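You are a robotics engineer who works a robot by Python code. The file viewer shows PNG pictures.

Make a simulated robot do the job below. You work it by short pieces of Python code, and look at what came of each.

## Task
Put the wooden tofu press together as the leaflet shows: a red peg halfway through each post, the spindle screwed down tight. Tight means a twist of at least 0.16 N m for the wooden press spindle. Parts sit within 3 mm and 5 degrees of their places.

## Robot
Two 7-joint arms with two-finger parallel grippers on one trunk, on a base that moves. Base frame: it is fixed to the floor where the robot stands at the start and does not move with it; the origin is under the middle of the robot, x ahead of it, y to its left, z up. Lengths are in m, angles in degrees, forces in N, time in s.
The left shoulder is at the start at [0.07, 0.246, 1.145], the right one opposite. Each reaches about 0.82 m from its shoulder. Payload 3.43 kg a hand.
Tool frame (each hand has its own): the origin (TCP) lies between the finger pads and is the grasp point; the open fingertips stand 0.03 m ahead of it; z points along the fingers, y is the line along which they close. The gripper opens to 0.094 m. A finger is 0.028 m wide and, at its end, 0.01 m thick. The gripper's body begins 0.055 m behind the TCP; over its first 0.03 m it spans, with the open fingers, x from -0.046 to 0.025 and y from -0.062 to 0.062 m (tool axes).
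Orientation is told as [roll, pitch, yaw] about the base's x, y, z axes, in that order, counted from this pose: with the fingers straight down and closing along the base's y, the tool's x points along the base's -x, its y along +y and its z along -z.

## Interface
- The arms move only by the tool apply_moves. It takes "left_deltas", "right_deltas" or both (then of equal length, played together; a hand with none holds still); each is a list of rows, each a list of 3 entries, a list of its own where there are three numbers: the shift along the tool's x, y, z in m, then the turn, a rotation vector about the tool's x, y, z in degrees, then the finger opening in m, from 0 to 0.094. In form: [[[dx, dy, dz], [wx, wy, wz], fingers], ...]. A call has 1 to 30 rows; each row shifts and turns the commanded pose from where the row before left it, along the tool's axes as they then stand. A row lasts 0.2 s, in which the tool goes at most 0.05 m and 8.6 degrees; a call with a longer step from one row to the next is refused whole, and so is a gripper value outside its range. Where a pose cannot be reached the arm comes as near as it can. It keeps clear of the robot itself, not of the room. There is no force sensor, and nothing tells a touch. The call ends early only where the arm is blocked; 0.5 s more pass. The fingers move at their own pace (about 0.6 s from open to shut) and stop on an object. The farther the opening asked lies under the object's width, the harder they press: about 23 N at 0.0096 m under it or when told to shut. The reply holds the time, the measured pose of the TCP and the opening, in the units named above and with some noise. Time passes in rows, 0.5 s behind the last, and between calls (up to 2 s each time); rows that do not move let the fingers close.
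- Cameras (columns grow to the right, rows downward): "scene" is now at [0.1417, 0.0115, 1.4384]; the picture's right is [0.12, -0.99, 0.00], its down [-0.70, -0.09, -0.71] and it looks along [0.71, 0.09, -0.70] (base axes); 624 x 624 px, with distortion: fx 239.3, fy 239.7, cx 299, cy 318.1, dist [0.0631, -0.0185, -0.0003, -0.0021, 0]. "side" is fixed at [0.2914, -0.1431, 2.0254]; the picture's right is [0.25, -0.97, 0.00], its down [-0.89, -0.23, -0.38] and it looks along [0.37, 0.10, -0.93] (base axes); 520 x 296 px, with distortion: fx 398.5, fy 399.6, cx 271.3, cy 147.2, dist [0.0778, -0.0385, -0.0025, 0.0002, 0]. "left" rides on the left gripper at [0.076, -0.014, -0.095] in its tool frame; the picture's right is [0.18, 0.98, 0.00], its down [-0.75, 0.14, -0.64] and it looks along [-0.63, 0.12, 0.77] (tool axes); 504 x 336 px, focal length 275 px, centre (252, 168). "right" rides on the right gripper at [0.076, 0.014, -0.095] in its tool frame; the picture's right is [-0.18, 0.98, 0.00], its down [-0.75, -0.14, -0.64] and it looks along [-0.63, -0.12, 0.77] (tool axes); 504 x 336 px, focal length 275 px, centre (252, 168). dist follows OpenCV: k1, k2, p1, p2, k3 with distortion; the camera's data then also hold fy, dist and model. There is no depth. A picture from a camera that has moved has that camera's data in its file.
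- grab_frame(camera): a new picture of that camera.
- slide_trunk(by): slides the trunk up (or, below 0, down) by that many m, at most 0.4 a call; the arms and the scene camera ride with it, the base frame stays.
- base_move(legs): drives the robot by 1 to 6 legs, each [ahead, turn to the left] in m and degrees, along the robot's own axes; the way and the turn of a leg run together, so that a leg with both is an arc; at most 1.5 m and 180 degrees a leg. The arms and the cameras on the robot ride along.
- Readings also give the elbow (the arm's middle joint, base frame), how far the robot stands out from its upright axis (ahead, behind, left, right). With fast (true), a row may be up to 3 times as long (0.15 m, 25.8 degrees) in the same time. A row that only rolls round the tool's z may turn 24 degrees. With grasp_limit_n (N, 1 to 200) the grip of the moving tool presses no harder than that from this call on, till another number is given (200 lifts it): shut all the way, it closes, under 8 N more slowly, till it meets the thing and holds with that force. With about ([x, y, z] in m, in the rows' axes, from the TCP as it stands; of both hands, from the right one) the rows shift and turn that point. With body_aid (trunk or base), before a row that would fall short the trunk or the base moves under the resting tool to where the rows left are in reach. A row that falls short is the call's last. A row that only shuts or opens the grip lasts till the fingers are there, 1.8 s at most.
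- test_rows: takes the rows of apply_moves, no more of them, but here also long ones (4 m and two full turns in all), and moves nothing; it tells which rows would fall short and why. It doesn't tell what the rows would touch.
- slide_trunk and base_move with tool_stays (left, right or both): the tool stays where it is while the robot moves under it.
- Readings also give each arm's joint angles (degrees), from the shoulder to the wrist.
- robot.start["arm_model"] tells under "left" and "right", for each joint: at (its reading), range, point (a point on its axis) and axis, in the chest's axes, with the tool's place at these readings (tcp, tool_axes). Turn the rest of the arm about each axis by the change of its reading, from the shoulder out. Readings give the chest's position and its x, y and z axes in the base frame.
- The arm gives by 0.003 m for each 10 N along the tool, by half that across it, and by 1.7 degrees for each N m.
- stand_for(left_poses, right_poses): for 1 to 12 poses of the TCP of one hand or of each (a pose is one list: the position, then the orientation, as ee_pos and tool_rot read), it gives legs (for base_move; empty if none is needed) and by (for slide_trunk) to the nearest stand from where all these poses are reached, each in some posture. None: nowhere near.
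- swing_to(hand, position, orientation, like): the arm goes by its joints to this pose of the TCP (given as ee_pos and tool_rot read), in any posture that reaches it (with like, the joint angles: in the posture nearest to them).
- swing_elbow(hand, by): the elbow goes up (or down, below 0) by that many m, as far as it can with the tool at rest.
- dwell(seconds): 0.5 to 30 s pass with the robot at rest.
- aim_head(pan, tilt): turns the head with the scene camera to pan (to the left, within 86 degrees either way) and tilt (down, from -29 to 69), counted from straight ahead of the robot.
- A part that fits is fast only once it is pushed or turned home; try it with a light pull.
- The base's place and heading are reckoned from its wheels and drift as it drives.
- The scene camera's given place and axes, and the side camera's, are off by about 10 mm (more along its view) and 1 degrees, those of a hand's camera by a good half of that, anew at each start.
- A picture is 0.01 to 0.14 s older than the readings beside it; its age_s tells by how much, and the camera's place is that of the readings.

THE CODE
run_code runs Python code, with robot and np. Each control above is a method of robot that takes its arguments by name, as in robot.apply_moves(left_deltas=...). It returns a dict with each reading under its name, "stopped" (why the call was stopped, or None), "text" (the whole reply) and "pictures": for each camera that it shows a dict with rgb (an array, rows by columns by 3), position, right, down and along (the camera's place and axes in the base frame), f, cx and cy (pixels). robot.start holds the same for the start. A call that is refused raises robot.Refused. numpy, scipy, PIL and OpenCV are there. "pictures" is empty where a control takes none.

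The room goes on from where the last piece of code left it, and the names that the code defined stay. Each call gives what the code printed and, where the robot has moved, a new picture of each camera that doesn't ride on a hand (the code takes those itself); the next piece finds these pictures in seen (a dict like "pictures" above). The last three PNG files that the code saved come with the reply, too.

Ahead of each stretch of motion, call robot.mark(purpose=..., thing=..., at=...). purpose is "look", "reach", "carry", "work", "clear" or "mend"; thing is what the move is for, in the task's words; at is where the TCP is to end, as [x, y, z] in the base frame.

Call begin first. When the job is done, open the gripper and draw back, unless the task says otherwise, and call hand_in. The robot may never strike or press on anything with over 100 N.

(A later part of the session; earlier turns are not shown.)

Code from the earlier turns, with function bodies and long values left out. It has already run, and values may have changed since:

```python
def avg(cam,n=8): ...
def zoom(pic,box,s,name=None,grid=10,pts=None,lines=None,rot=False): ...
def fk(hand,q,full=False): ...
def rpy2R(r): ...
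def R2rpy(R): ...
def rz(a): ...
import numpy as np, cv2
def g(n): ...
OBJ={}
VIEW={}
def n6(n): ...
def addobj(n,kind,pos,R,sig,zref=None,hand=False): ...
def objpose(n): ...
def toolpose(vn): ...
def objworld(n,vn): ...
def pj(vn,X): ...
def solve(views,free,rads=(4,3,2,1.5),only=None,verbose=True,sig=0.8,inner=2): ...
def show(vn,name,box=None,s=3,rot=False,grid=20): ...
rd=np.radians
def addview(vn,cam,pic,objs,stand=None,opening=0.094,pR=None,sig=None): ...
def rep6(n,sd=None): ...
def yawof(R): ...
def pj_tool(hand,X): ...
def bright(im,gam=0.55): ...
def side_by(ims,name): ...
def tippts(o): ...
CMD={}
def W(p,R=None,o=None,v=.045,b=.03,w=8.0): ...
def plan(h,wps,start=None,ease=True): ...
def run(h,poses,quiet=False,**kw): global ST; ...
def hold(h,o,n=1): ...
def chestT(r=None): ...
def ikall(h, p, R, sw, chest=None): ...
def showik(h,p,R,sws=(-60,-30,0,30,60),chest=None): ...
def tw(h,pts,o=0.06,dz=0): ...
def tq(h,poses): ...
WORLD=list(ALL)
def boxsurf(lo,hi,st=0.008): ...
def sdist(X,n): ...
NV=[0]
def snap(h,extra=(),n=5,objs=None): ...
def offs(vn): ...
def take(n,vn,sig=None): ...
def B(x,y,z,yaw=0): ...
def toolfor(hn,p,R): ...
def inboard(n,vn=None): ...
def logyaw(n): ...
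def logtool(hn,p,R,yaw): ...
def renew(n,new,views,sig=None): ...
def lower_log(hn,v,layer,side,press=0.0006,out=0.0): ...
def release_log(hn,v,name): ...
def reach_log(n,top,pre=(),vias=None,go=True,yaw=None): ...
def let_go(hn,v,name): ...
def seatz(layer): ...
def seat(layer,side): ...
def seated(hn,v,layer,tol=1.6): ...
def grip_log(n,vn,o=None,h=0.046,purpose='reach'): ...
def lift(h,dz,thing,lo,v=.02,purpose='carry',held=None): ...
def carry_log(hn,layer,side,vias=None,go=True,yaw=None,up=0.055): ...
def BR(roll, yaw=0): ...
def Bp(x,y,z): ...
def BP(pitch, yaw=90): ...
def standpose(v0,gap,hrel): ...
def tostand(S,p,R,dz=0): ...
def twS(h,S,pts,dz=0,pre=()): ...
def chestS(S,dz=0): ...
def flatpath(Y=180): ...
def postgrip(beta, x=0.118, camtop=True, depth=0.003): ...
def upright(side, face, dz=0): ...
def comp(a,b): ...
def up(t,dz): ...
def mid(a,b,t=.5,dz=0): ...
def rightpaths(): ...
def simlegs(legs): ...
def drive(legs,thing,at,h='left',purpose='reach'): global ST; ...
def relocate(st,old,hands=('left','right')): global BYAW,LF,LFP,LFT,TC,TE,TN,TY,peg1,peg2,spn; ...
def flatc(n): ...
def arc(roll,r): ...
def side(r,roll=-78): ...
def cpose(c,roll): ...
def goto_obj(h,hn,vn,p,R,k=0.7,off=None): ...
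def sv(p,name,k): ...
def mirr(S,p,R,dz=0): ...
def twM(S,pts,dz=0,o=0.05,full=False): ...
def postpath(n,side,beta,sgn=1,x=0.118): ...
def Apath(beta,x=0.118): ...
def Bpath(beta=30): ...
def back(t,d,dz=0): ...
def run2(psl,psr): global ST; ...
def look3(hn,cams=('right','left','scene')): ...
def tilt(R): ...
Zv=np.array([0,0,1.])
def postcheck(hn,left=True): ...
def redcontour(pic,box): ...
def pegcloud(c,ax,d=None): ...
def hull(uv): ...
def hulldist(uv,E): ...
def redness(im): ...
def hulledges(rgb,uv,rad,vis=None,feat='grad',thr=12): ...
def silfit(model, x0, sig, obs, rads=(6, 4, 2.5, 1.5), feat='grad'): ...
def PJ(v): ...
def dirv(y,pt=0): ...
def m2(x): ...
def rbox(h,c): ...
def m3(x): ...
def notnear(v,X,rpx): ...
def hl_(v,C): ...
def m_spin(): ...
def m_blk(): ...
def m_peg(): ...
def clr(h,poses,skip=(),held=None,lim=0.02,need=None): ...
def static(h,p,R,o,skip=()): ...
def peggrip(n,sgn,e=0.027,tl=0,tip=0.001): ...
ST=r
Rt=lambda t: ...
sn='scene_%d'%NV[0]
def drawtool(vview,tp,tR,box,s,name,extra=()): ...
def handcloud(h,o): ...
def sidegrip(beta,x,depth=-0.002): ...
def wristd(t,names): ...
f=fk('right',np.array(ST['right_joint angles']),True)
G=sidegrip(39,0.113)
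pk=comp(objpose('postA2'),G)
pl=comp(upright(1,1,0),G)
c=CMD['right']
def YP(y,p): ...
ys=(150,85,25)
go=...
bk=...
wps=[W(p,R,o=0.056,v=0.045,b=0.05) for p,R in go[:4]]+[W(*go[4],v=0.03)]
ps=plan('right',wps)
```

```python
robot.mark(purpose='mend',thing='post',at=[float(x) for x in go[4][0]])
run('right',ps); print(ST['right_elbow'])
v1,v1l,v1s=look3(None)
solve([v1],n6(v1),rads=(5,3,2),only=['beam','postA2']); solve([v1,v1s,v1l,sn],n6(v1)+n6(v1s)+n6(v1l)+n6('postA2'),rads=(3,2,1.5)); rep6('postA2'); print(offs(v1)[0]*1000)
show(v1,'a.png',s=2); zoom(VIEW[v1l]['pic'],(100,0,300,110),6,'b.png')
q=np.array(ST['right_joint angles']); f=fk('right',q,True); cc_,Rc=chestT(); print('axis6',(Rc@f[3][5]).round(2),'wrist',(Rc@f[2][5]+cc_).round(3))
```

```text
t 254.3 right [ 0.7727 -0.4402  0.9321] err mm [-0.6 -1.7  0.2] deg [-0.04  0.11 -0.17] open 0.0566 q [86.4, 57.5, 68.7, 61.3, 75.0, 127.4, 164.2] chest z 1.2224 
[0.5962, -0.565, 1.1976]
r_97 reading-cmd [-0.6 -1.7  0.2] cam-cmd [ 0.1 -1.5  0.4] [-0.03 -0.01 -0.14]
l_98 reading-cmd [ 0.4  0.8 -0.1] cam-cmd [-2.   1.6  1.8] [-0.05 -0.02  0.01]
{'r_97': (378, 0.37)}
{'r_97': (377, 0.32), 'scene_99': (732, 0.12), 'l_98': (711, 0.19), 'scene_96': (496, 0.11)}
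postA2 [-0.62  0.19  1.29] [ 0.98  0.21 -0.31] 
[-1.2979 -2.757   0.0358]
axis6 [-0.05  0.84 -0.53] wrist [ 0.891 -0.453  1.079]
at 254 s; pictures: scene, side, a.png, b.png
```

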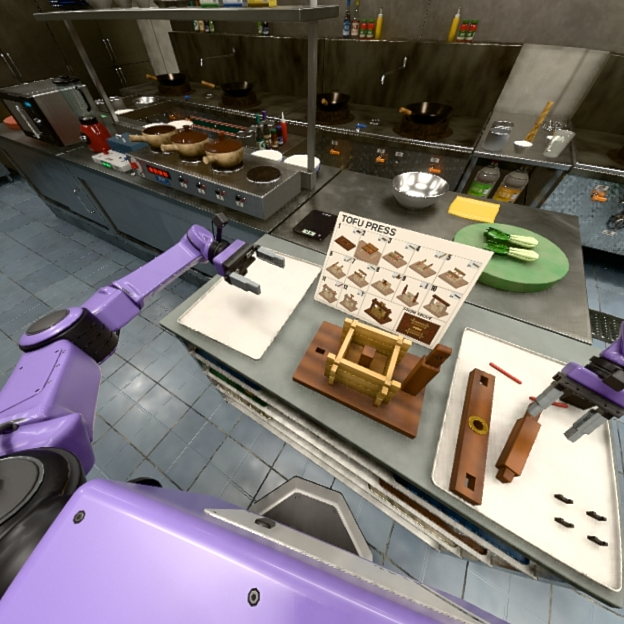

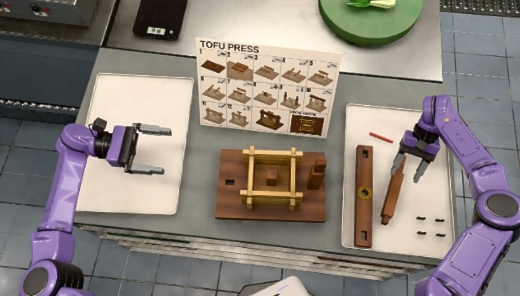

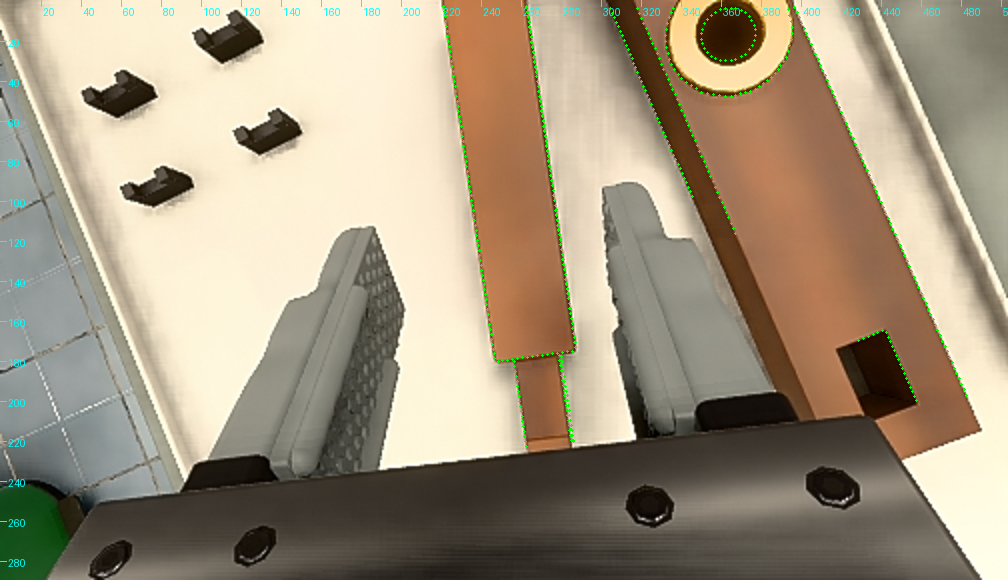

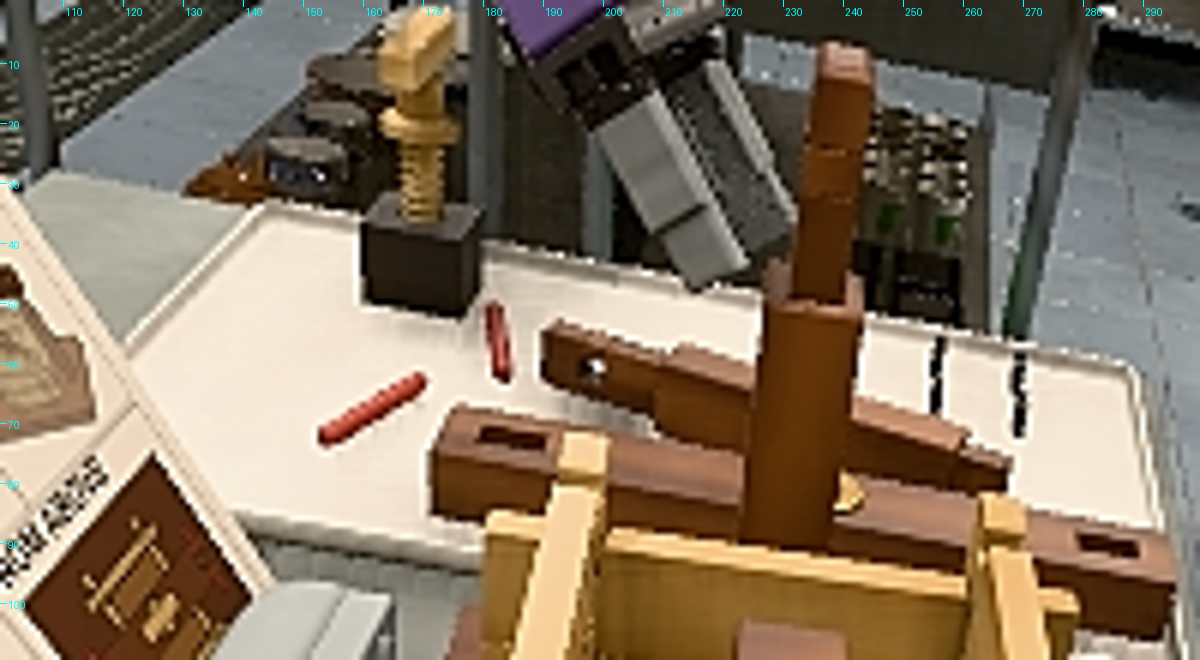

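```python
p,R=objpose('postA2'); yaw_=yawof(R); ax=rz(yaw_)[:,0]; Rfl=np.c_[ax,Zv,np.cross(ax,Zv)]; p=np.array([p[0],p[1],g('ztray')+g('pw')])
pk=comp((p,Rfl),G); off=np.array([-0.0011,-0.002,0.0]); tgt=pk[0]-off
ps=plan('right',[W(tgt+[0,0,0.025],pk[1],o=0.046,v=0.025,b=0.015),W(tgt,v=0.015)])
t_=tq('right',ps); print(len(ps),t_); assert t_.startswith('every'); clr('right',[(p+off,R,o) for p,R,o in ps],need=3)
robot.mark(purpose='mend',thing='post',at=[float(x) for x in tgt])
run('right',ps)
v2=snap('right'); solve([v2],n6(v2),rads=(4,3,2,1.5))
tp,tR=toolpose(v2); p,R=objpose('postA2'); print('tool in post',(R.T@(tp-p)*1000).round(1),G[0]*1000,offs(v2)[0]*1000)
assert abs((R.T@(tp-p))[2])<0.003
run('right',hold('right',0.010,2))
hn=take('postA2',v2,sig=[.002,.001,.002,rd(1),rd(2),rd(1)]); OBJ[hn]['pos'][1]=0
c=CMD['right']; t2=c[0]+[-0.01,0.005,0.075]; ps=plan('right',[W(t2,v=0.025)]); assert tq('right',ps).startswith('every')
robot.mark(purpose='carry',thing='post',at=[float(x) for x in t2]); run('right',ps)
v3=snap('right',[hn]); solve([v3],n6(v3)+n6(hn),rads=(5,3,2,1.5)); rep6(hn); print(objpose(hn)[0]*1000, offs(v3)[0]*1000)
show(v3,'a.png',s=2)
```

```text
5 every row is in reach
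clearance {'hand/postA2': (8.3, 4), 'hand/tray': (6.7, 4)}
t 255.8 right [ 0.7728 -0.4362  0.8621] err mm [-0.6 -0.8 -0.6] deg [-0.14  0.12 -0.12] open 0.0468 q [76.5, 51.0, 70.4, 51.6, 79.8, 119.1, 164.4] chest z 1.2224 
r_100 reading-cmd [-0.6 -0.8 -0.6] cam-cmd [ 0.4 -1.4 -0.4] [-0.06  0.08 -0.21]
{'r_100': (217, 0.17)}
tool in post [131.1  20.5  -0.4] [131.8796  21.3144   0.    ] [-1.7534 -1.9242 -0.2022]
t 256.5 right [ 0.773  -0.4361  0.8619] err mm [-0.4 -0.7 -0.8] deg [-0.14  0.12 -0.12] open 0.0338 q [76.5, 50.9, 70.4, 51.5, 79.8, 119.1, 164.4] chest z 1.2224 
postA2_h [89.4 -0.4 98. ]
t 258.1 right [ 0.7629 -0.432   0.9374] err mm [-0.5 -1.6 -0.3] deg [-0.14  0.12 -0.22] open 0.0338 q [87.8, 59.5, 68.8, 66.6, 75.4, 126.2, 168.4] chest z 1.2224 
r_101 reading-cmd [-0.5 -1.6 -0.3] cam-cmd [-0.4 -1.9 -0. ] [-0.12 -0.02 -0.18]
{'r_101': (344, 0.17)}
postA2_h [ 0.66 -0.54 -1.29] [ 1.32 -1.14  0.49] 
[90.0766 -0.5395 96.7592] [-1.5276 -2.5564 -0.4337]
at 258 s; pictures: scene, side, a.png
```

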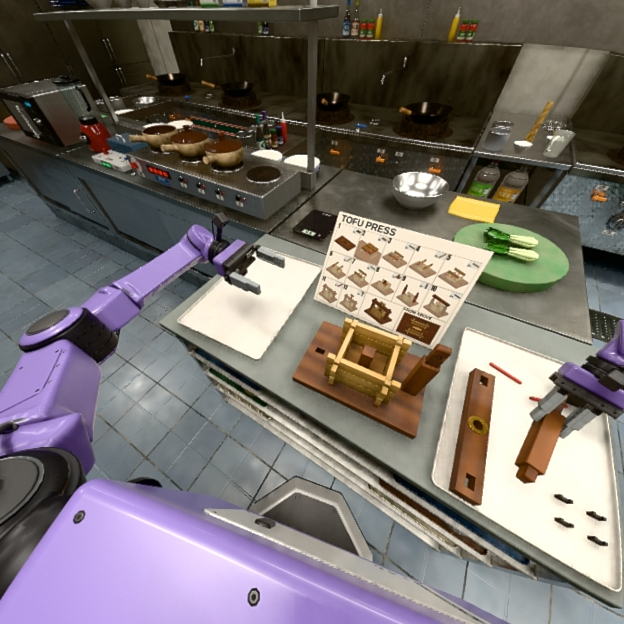

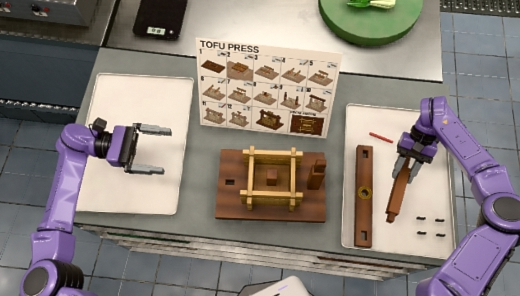

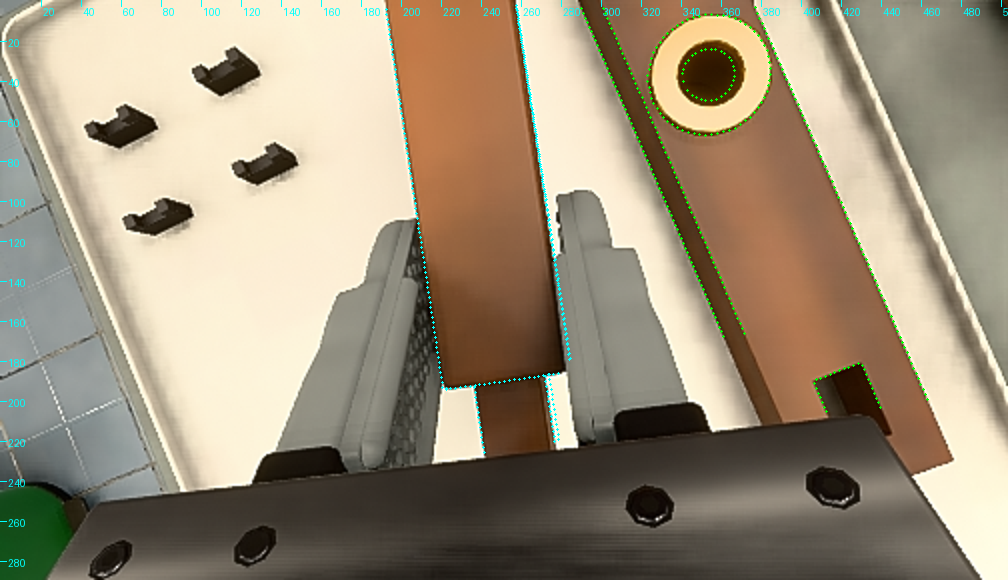

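```python
b=dict(VIEW[v3]['pic']); b['rgb']=bright(b['rgb'],0.6); b2=dict(VIEW[v2]['pic']); b2['rgb']=bright(b2['rgb'],0.6)
uv=pj_tool('right',tippts(0.0338)); print(uv.round(1))
side_by([zoom(b2,(170,60,330,240),4),zoom(b,(170,60,330,240),4,pts=uv)],'a.png')
pl2=avg('left',10)[0]; zoom(pl2,(160,0,280,80),9,'b.png')
ps2=avg('scene',10)[0]; sd2=avg('side',10)[0]; side_by([zoom(ps2,(505,370,605,490),6),zoom(sd2,(375,125,455,228),7)],'c.png')
```

```text
[[208.4 109.1]
 [221.7 151.6]
 [277.2  97.5]
 [283.1 142.5]]
at 258 s; pictures: a.png, b.png, c.png
```

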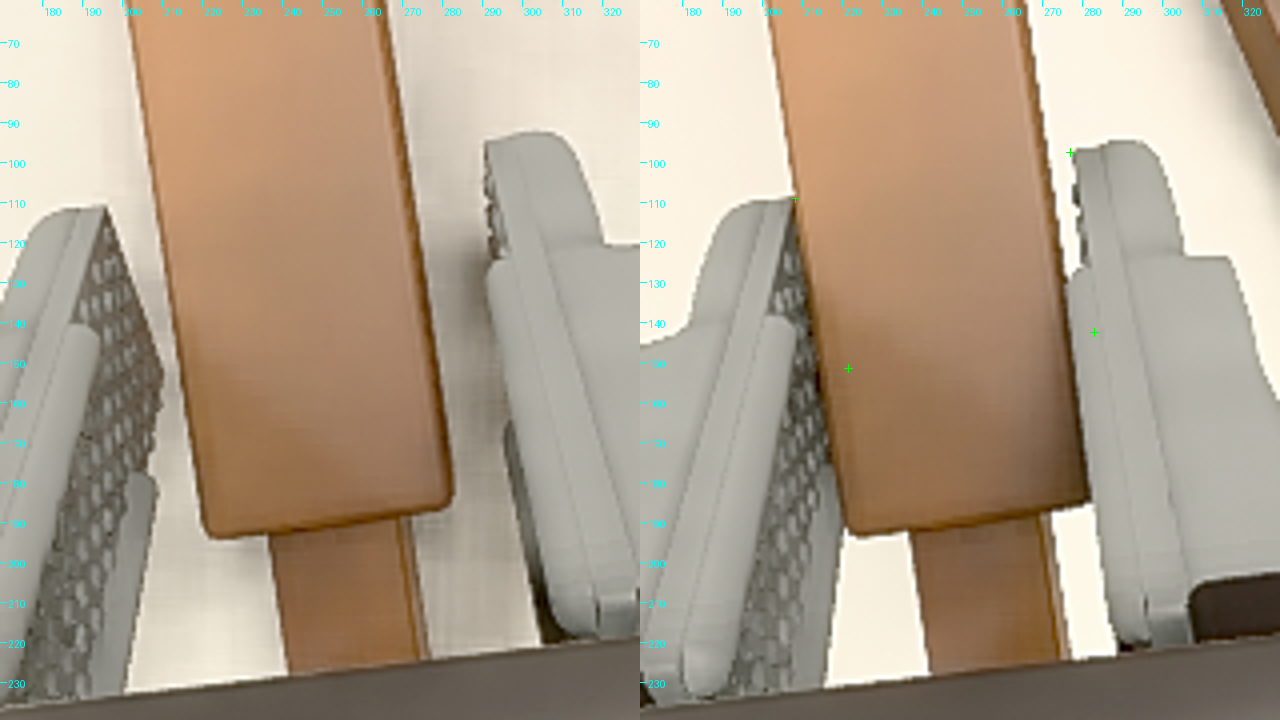

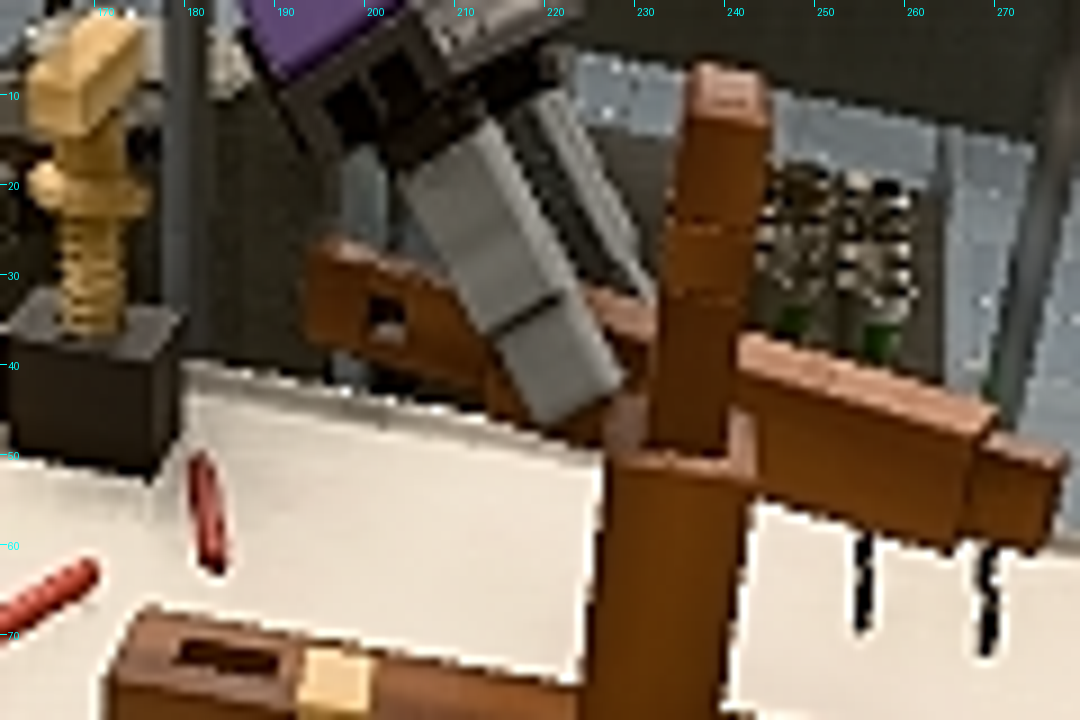

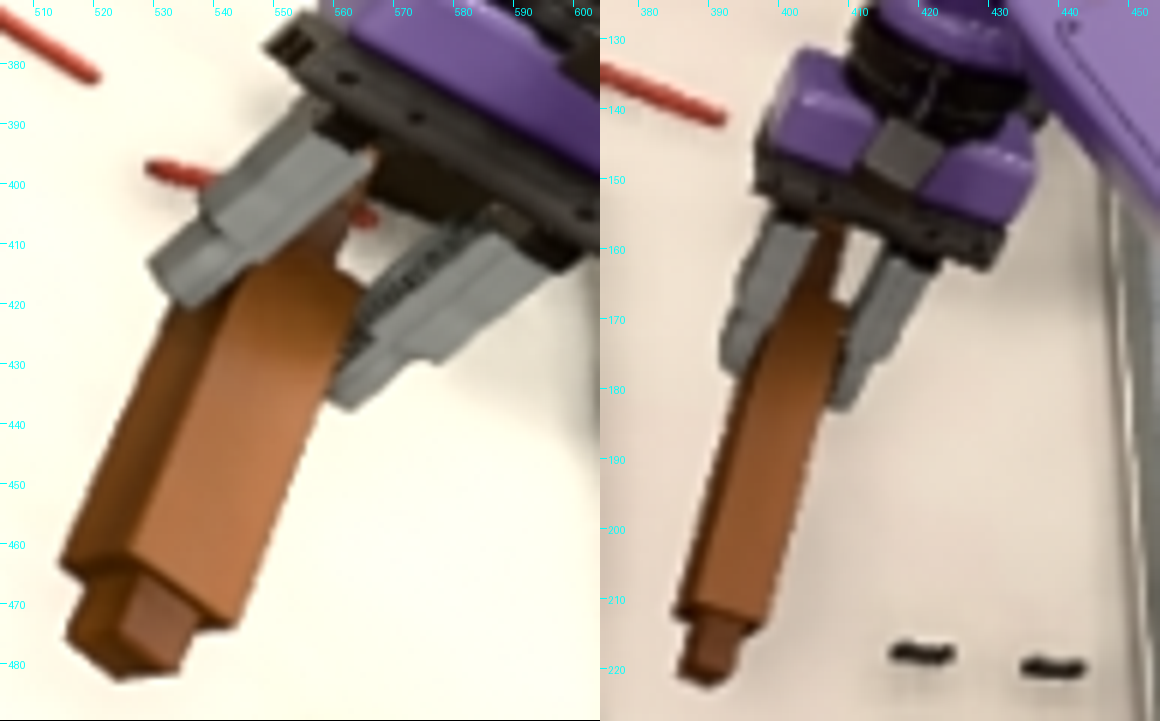

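```python
v3l=snap('left'); NV[0]+=1; v3s='scene_%d'%NV[0]; addview(v3s,'scene',ps2,WORLD,sig=[.001]*3+[rd(.1)]*3)
addobj('tmp','post',*objworld(hn,v3),[.003]*3+[rd(1.5)]*3)
for v in (v3l,v3s): VIEW[v]['objs']=list(WORLD)+['tmp']
solve([v3l,v3s],n6(v3l)+n6(v3s),rads=(3,2),only=WORLD); solve([v3l,v3s],n6('tmp'),rads=(4,3,2,1.5),only=['tmp'])
p,R=objpose('tmp'); print(p,R.round(3),'pitch',np.degrees(np.arcsin(R[2,0])),'yaw',yawof(R),'roll',np.degrees(np.arcsin(R[2,2])))
p2,R2=objworld(hn,v3); print(p2,'pitch',np.degrees(np.arcsin(R2[2,0])),'yaw',yawof(R2),'roll',np.degrees(np.arcsin(R2[2,2])))
show(v3l,'a.png',box=(160,0,290,80),s=8)
```

```text
l_102 reading-cmd [ 0.6  0.7 -0.1] cam-cmd [-1.8  1.4  1.8] [-0.06 -0.   -0.  ]
{'l_102': (659, 0.18), 'scene_103': (650, 0.12)}
{'l_102': (69, 0.15), 'scene_103': (94, 0.16)}
[ 0.632  -0.4213  0.9166] [[ 0.996 -0.002 -0.091]
 [-0.091  0.005 -0.996]
 [ 0.003  1.     0.005]] pitch 0.14748167824218603 yaw -5.216546460504353 roll 0.295357025870185
[ 0.6316 -0.4203  0.9187] pitch 0.9233356550158125 yaw -5.175568422468269 roll 0.44364206674354134
at 258 s; pictures: a.png
```

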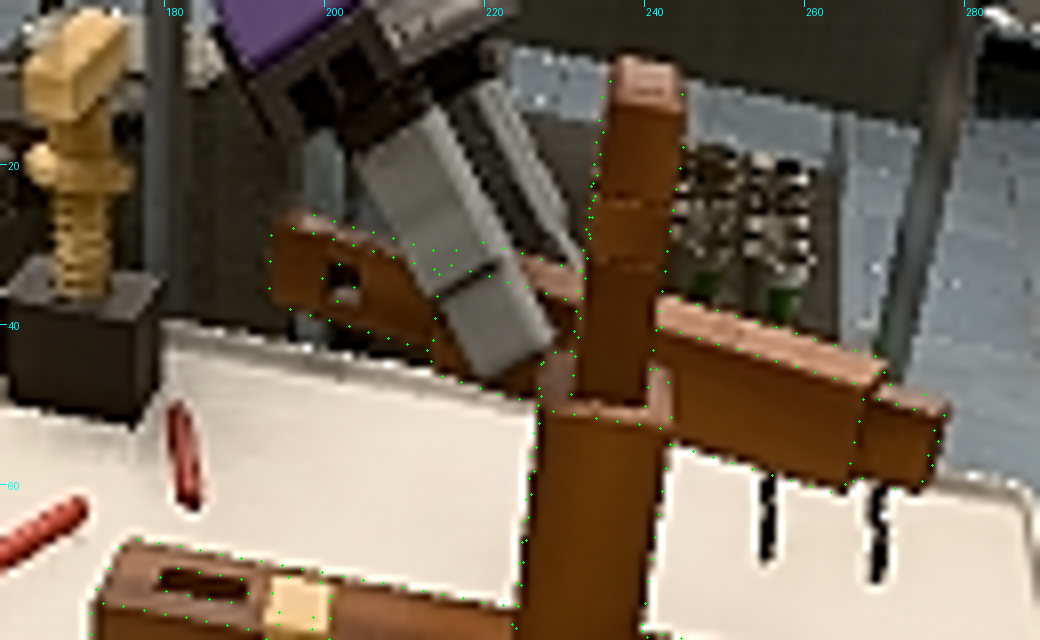

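```python
tp,tR=toolpose(v3); p,R=objpose('tmp'); addobj(hn,'post',tR.T@(p-tp),tR.T@R,[.002,.001,.002,rd(.7),rd(1),rd(.7)],hand=True)
solve([v3],n6(hn),rads=(2,1.5),only=[hn]); rep6(hn)
addobj(hn,'post',tR.T@(p-tp),tR.T@R,[.002,.001,.002,rd(.7),rd(1),rd(.7)],hand=True)
OFFR=np.array([-0.002,-0.0015,0.0008])
hov=toolfor(hn,*upright(1,1,0.040)); hov=(hov[0]-OFFR,hov[1]); print(hov[0],R2rpy(hov[1]))
wps=[W([0.735,-0.405,1.05],YP(10,22),v=0.035,b=0.05),W([0.675,-0.31,1.15],YP(40,-5),v=0.035,b=0.05),W([0.635,-0.15,1.175],YP(75,-32),v=0.035,b=0.05),W([0.62,0.015,1.14],YP(100,-49),v=0.035,b=0.04),W(hov[0]+[0,0.002,0.06],hov[1],v=0.03,b=0.02),W(hov[0],hov[1],v=0.02)]
ps=plan('right',wps); print(len(ps),tq('right',ps)); d=clr('right',ps,held=hn,lim=0.05)
print(min(float(sdist((p-0.19*R[:,2])[None],'postR')[0]) for p,R,o in ps))
print(tw('right',[(w['p'],w['R']) for w in wps]+[up(hov,-0.044),back(up(hov,-0.04),0.045)]))
```

```text
{'r_101': (118, 0.25)}
postA2_h [-0.72 -0.23  0.92] [-0.05  1.01  0.08] 
[0.6217 0.0403 1.0185] [  0.9344 -50.8767 102.873 ]
25 every row is in reach
clearance {'load/postR': (13.2, 13), 'load/L4l': (39.4, 20), 'load/L5n': (45.0, 20), 'load/L5f': (44.5, 20), 'hand/postR': (42.1, 24), 'load/L3f': (46.8, 24), 'load/L3n': (48.8, 24), 'load/board': (17.8, 24), 'load/L2l': (44.3, 24), 'hand/L5n': (37.5, 24), 'load/L1f': (45.3, 24), 'hand/folP': (43.9, 24), 'load/tray': (42.8, 24), 'load/L1n': (49.7, 24)}
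0.11492357386301365
every row is in reach
at 258 s; pictures: scene, side
```

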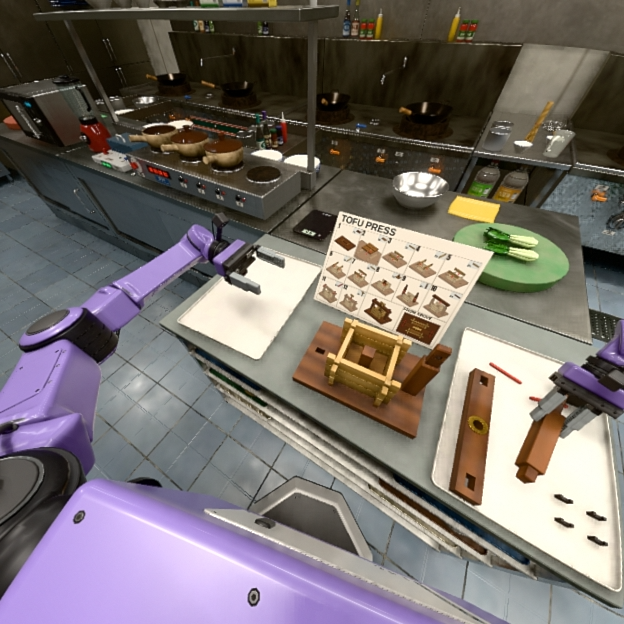

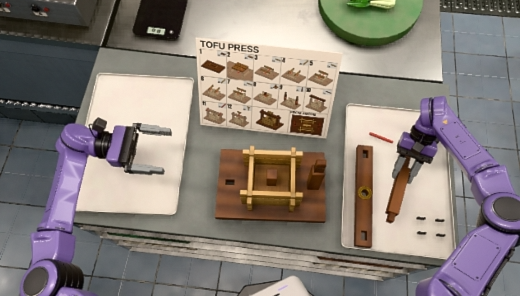

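```python
def armcaps(q,h='right'):
    f=fk(h,np.array(q),True); cc_,Rc=chestT(); w=Rc@f[2][5]+cc_; e=Rc@f[2][3]+cc_; a6=Rc@f[3][5]; a5=Rc@f[3][4]
    t=np.linspace(0,1,12)[:,None]; n=-a6-a5*(a5@-a6); n/=np.linalg.norm(n)
    A=w+a6*0.02-a6*0.07*t; j=w-a5*0.14; Bc=(w-a6*0.045)*(1-t)+j*t; C=j*(1-t)+e*t
    return np.vstack([A,Bc,C]),n
def armclear(q,names): 
    X,n=armcaps(q); return {k:round(float(sdist(X,k).min()-0.045)*1000) for k in names},n.round(2)
print('now',armclear(ST['right_joint angles'],['spindle']))
for dz in (0,-0.04):
    for sw in (30,45,60,75,90):
        for q,mg,e in ikall('right',*up(hov,dz),sw): print(dz,sw,q.round(0),round(mg),e.round(2),armclear(q,['postR']))
wps[1]=W([0.665,-0.315,1.16],YP(35,0),v=0.035,b=0.05); wps[2]=W([0.61,-0.16,1.19],YP(65,-25),v=0.035,b=0.05); wps[3]=W([0.612,0.015,1.15],YP(97,-47),v=0.035,b=0.04)
ps=plan('right',wps); print(len(ps),tq('right',ps)); d=clr('right',ps,held=hn,lim=0.04)
print(tw('right',[(w['p'],w['R']) for w in wps]+[up(hov,-0.044),back(up(hov,-0.04),0.045)]))
```

```text
now ({'spindle': 100}, array([ 0.58, -0.73,  0.37]))
0 30 [ 125.    6.   33.   98.   61.  -25. -113.] 29 [ 0.58 -0.33  1.37] ({'postR': 55}, array([0.45, 0.61, 0.65]))
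0 30 [ 125.    6.   33.   98. -131.   25.   55.] 29 [ 0.58 -0.33  1.37] ({'postR': 39}, array([-0.25, -0.69, -0.68]))
0 45 [118.  15.  43.  98.  23. -17. -88.] 38 [ 0.61 -0.37  1.33] ({'postR': 54}, array([-0.03,  0.62,  0.78]))
0 60 [108.  23.  55.  98. -26. -19. -48.] 46 [ 0.63 -0.4   1.29] ({'postR': 58}, array([-0.64,  0.37,  0.67]))
0 60 [108.  23.  55.  98. 145.  19. 123.] 19 [ 0.63 -0.4   1.29] ({'postR': 38}, array([ 0.76, -0.32, -0.57]))
0 75 [ 96.  29.  70.  98. -54. -28. -24.] 46 [ 0.63 -0.42  1.24] ({'postR': 64}, array([-0.85,  0.15,  0.51]))
0 75 [ 96.  29.  70.  98. 112.  28. 142.] 30 [ 0.63 -0.42  1.24] ({'postR': 50}, array([ 0.95, -0.08, -0.3 ]))
0 90 [ 83.  31.  85.  98. -68. -39. -14.] 46 [ 0.63 -0.43  1.19] ({'postR': 63}, array([-0.87,  0.05,  0.48]))
0 90 [ 83.  31.  85.  98.  91.  39. 146.] 26 [ 0.63 -0.43  1.19] ({'postR': 46}, array([ 0.99, -0.01, -0.15]))
-0.04 30 [ 119.    4.   31.   95.   69.  -25. -123.] 27 [ 0.59 -0.32  1.34] ({'postR': 35}, array([0.59, 0.57, 0.57]))
-0.04 30 [ 119.    4.   31.   95. -124.   25.   45.] 27 [ 0.59 -0.32  1.34] ({'postR': 12}, array([-0.4 , -0.67, -0.62]))
-0.04 45 [ 112.   14.   42.   95.   32.  -16. -101.] 37 [ 0.61 -0.36  1.31] ({'postR': 33}, array([0.18, 0.65, 0.74]))
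-0.04 45 [ 112.   14.   42.   95. -156.   16.   71.] 8 [ 0.61 -0.36  1.31] ({'postR': -2}, array([-0.04, -0.66, -0.75]))
-0.04 60 [103.  22.  54.  95. -22. -16. -57.] 45 [ 0.63 -0.39  1.27] ({'postR': 35}, array([-0.54,  0.44,  0.71]))
-0.04 60 [103.  22.  54.  95. 150.  16. 116.] 14 [ 0.63 -0.39  1.27] ({'postR': 2}, array([ 0.66, -0.4 , -0.64]))
-0.04 75 [ 92.  27.  68.  95. -55. -24. -29.] 49 [ 0.63 -0.41  1.22] ({'postR': 41}, array([-0.82,  0.19,  0.54]))
-0.04 75 [ 92.  27.  68.  95. 113.  24. 139.] 33 [ 0.63 -0.41  1.22] ({'postR': 14}, array([ 0.92, -0.12, -0.36]))
-0.04 90 [ 79.  30.  83.  95. -70. -36. -18.] 49 [ 0.63 -0.43  1.17] ({'postR': 30}, array([-0.86,  0.1 ,  0.5 ]))
-0.04 90 [ 79.  30.  83.  95.  92.  35. 144.] 28 [ 0.63 -0.43  1.17] ({'postR': 9}, array([ 0.98, -0.04, -0.21]))
25 every row is in reach
clearance {'load/board': (17.8, 24), 'hand/L5n': (37.5, 24)}
every row is in reach
at 258 s; pictures: scene, side
```

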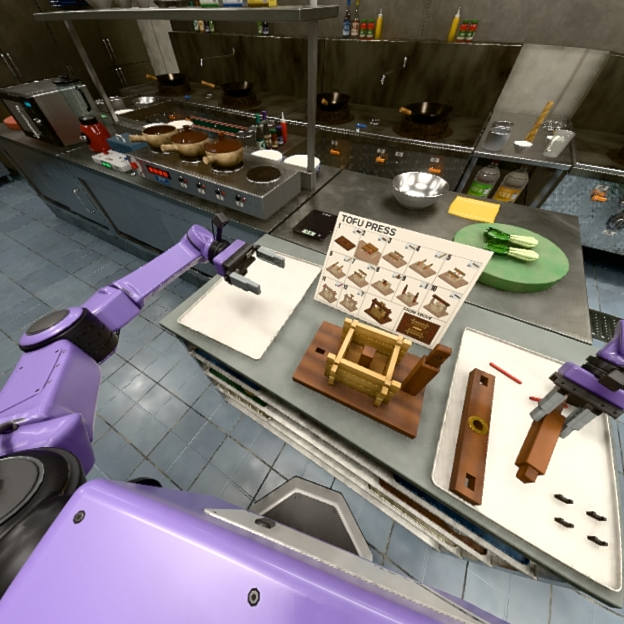

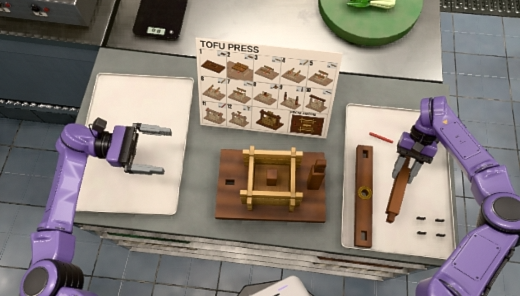

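```python
robot.mark(purpose='carry',thing='post',at=[float(x) for x in hov[0]])
run('right',ps); print(ST['right_elbow'],armclear(ST['right_joint angles'],['postR']))
def postside(hn):
    vr_,vl_,vs_=look3(hn)
    addobj('tmp','post',*objworld(hn,vr_),[.004]*3+[rd(1.5)]*3)
    for v in (vl_,vs_): VIEW[v]['objs']=list(WORLD)+['tmp']
    solve([vl_,vs_],n6(vl_)+n6(vs_),rads=(2,1.5),only=[n for n in WORLD if n!='postR'],verbose=False); solve([vl_,vs_],n6('tmp'),rads=(5,3,2,1.5),only=['tmp'])
    p,R=objpose('tmp'); bp,bR=objpose('board'); print('seen',inboard('tmp')[0],tilt(R),'tip',(bR.T@(p-R[:,0]*0.0235-bp)*1000).round(1))
    print('kinematic',inboard(hn,vr_)[0],tilt(objworld(hn,vr_)[1]))
    return vr_,vl_,vs_
v4,v4l,v4s=postside(hn); show(v4l,'a.png',box=(130,0,330,260),s=4); show(v4s,'b.png',box=(280,270,480,430),s=5); show(v4,'c.png',s=2)
```

```text
t 263.6 right [0.6201 0.0394 1.0189] err mm [-1.6 -0.9  0.4] deg [-0.13  0.21 -0.19] open 0.0338 q [49.3, 23.5, 124.5, 98.1, 54.7, 71.1, 135.9] chest z 1.2231 
[0.5796, -0.4209, 1.0584] ({'postR': 13}, array([ 0.99, -0.15, -0.01]))
r_104 reading-cmd [-1.6 -0.9  0.4] cam-cmd [ 0.  -1.1  0.5] [-0.1   0.19 -0.08]
l_105 reading-cmd [ 0.5  0.9 -0.2] cam-cmd [-2.   1.6  1.7] [-0.06 -0.02  0.  ]
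{'l_105': (76, 0.22), 'scene_106': (45, 0.16)}
seen [ -1.1 126.2  38.2] [0.53 0.61 0.14] tip [ -1.3 126.   14.7]
kinematic [  0.8 128.2  39.6] [ 0.2   0.06 -0.08]
at 264 s; pictures: scene, side, a.png, b.png, c.png
```

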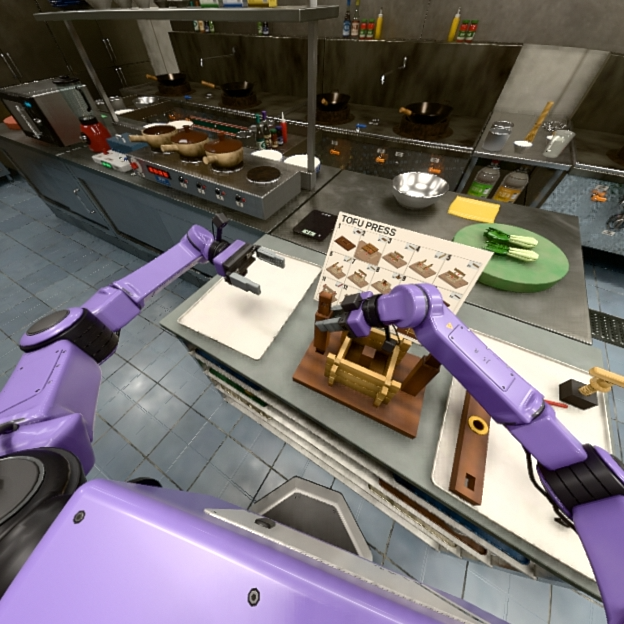

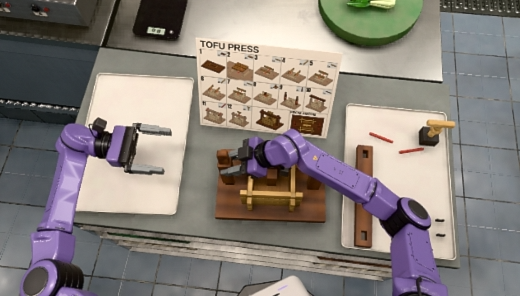

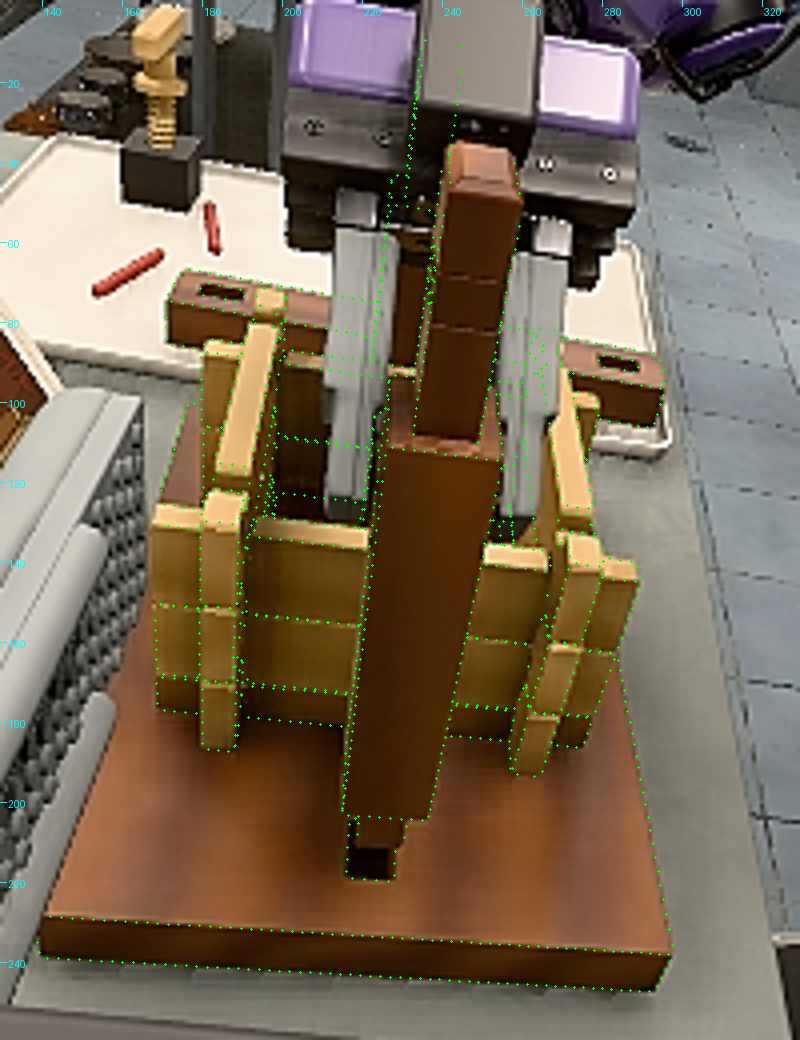

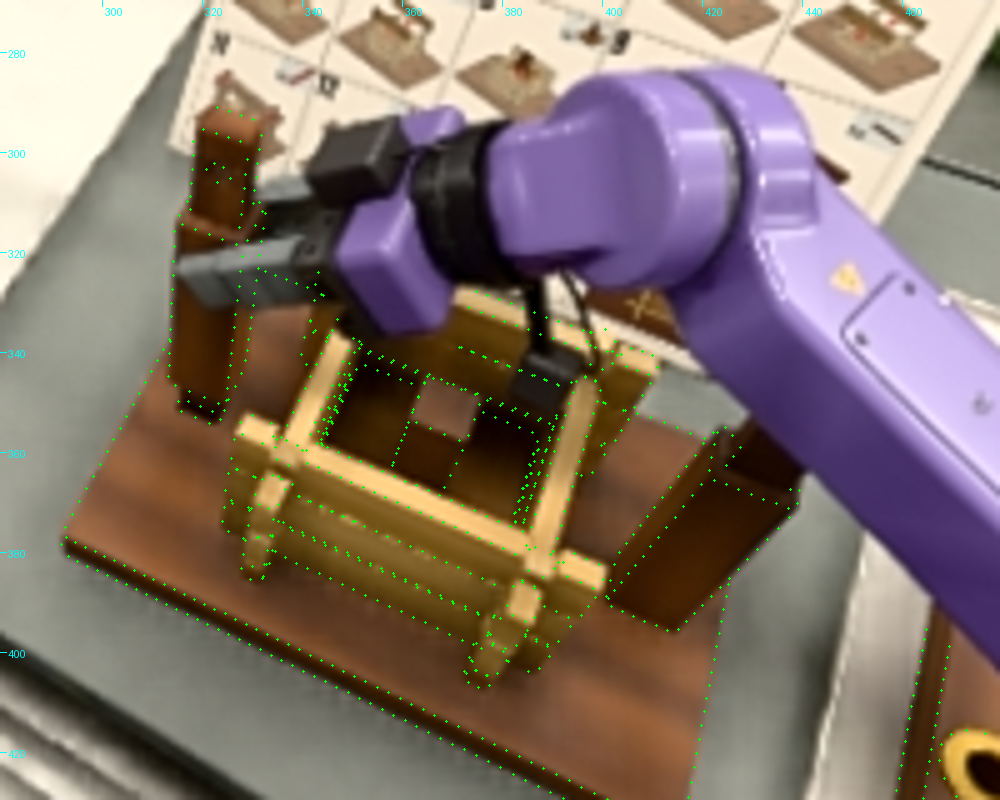

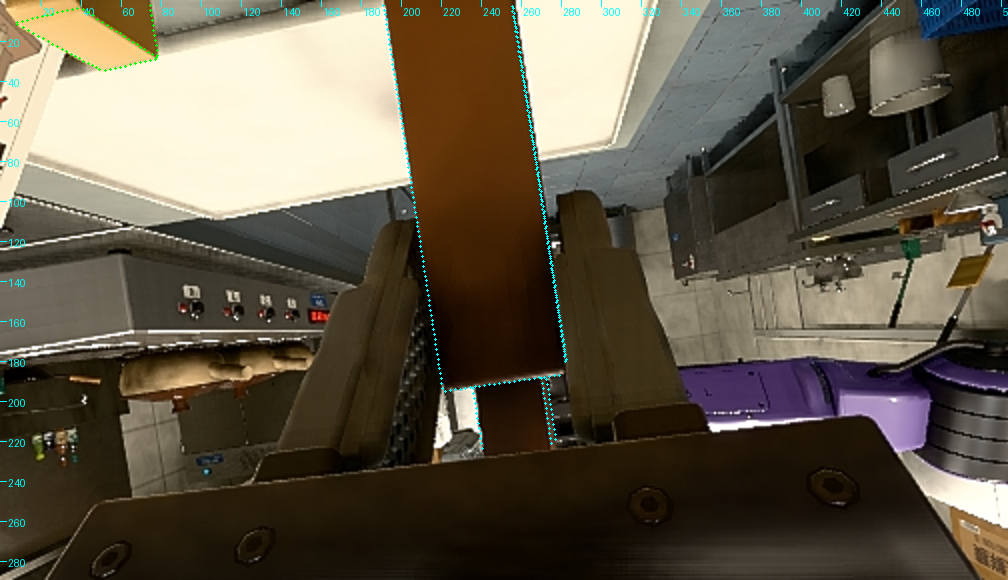

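```python
c=CMD['right']
for sw in (60,70,80,90,100,110,125):
    for q,mg,e in ikall('right',*up(c,-0.028),sw):
        if q[5]>0: print(sw,q.round(0),round(mg),e.round(3),armclear(q,['postR'])[0])
for sw in (80,90,100,110,125):
    for q,mg,e in ikall('right',*c,sw):
        if q[5]>0: print('now',sw,q.round(0),round(mg),e.round(3),armclear(q,['postR'])[0])
zoom(VIEW[v4l]['pic'],(205,185,245,230),20,'a.png',grid=5,pts=pj(v4l,np.array([Bp(a*g('ma'),g('mv')+b*g('mb'),0) for a in(-1,1) for b in(-1,1)])))
```

```text
60 [105.  22.  54.  96. 149.  17. 118.] 15 [ 0.628 -0.393  1.276] {'postR': 12}
70 [ 97.  26.  63.  96. 122.  22. 135.] 37 [ 0.633 -0.41   1.244] {'postR': 23}
80 [ 89.  29.  73.  96. 104.  29. 143.] 29 [ 0.634 -0.423  1.21 ] {'postR': 24}
90 [ 80.  31.  84.  96.  92.  37. 145.] 27 [ 0.63  -0.431  1.174] {'postR': 20}
100 [ 71.  31.  95.  96.  81.  45. 144.] 28 [ 0.621 -0.435  1.139] {'postR': 14}
110 [ 62.  29. 105.  96.  72.  53. 141.] 31 [ 0.608 -0.435  1.104] {'postR': 7}
125 [ 50.  25. 120.  96.  58.  65. 135.] 27 [ 0.582 -0.426  1.057] {'postR': -6}
now 80 [ 92.  30.  75.  98. 104.  31. 144.] 28 [ 0.634 -0.427  1.223] {'postR': 50}
now 90 [ 83.  31.  85.  98.  91.  39. 146.] 26 [ 0.632 -0.434  1.186] {'postR': 46}
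now 100 [ 73.  31.  96.  98.  81.  47. 145.] 27 [ 0.624 -0.437  1.15 ] {'postR': 40}
now 110 [ 64.  30. 107.  98.  71.  56. 143.] 29 [ 0.613 -0.435  1.115] {'postR': 30}
now 125 [ 52.  25. 122.  98.  58.  68. 137.] 25 [ 0.588 -0.423  1.066] {'postR': 15}
at 264 s; pictures: a.png
```

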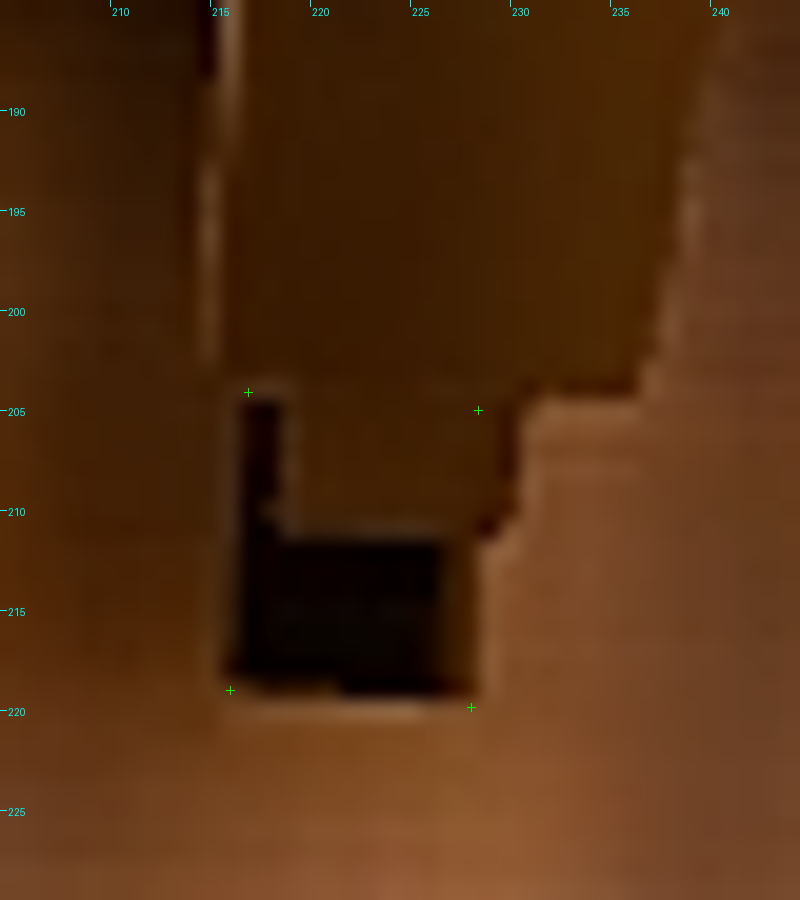

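```python
robot.mark(purpose='carry',thing='post',at=[float(x) for x in CMD['right'][0]])
r=robot.swing_elbow(hand='right',by=0.165); ST=r; print(r['stopped'],r['clock'],r['right_ee_pos'],r['right_tool_rot'],r['right_joint angles'],r['right_elbow'],r['right_opening'],armclear(ST['right_joint angles'],['postR']))
v5,v5l,v5s=postside(hn)
solve([v5],n6(hn),rads=(2,1.5),only=[hn]); print('in hand',inboard(hn,v5)[0],tilt(objworld(hn,v5)[1]))
b=dict(VIEW[v5l]['pic']); b['rgb']=bright(b['rgb'],0.6); p,R=objpose('tmp')
pts=pj(v5l,np.vstack([[Bp(a*g('ma'),g('mv')+e*g('mb'),0) for a in(-1,1) for e in(-1,1)],np.array([[0,-g('pw'),s*g('pt')] for s in(-1,1)]+[[-0.0234,-g('ptw'),s*g('ptt')] for s in(-1,1)])@R.T+p]))
zoom(b,(205,185,245,230),20,'a.png',grid=5,pts=pts); show(v5s,'b.png',box=(295,280,355,370),s=12)
```

```text
None 265.3 [0.6203, 0.0393, 1.0192] [0.5, -51.1, 103.0] [90.1, 30.6, 76.1, 98.2, 100.9, 31.9, 145.9] [0.635, -0.4312, 1.2185] 0.0338 ({'postR': 49}, array([ 0.98, -0.03, -0.22]))
r_107 reading-cmd [-1.4 -1.   0.7] cam-cmd [-1.7 -2.3  0.8] [ 0.27 -0.09 -0.16]
l_108 reading-cmd [ 0.4  0.8 -0.2] cam-cmd [-2.   1.5  1.7] [-0.06 -0.03 -0.  ]
{'l_108': (74, 0.17), 'scene_109': (43, 0.14)}
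seen [ -0.1 126.4  38.4] [0.09 0.53 0.05] tip [ -0.1 126.2  14.9]
kinematic [  0.8 128.4  40. ] [-0.15 -0.24 -0.16]
{'r_107': (104, 0.16)}
in hand [  0.8 129.   40. ] [-0.03  0.46  0.07]
at 265 s; pictures: scene, side, a.png, b.png
```

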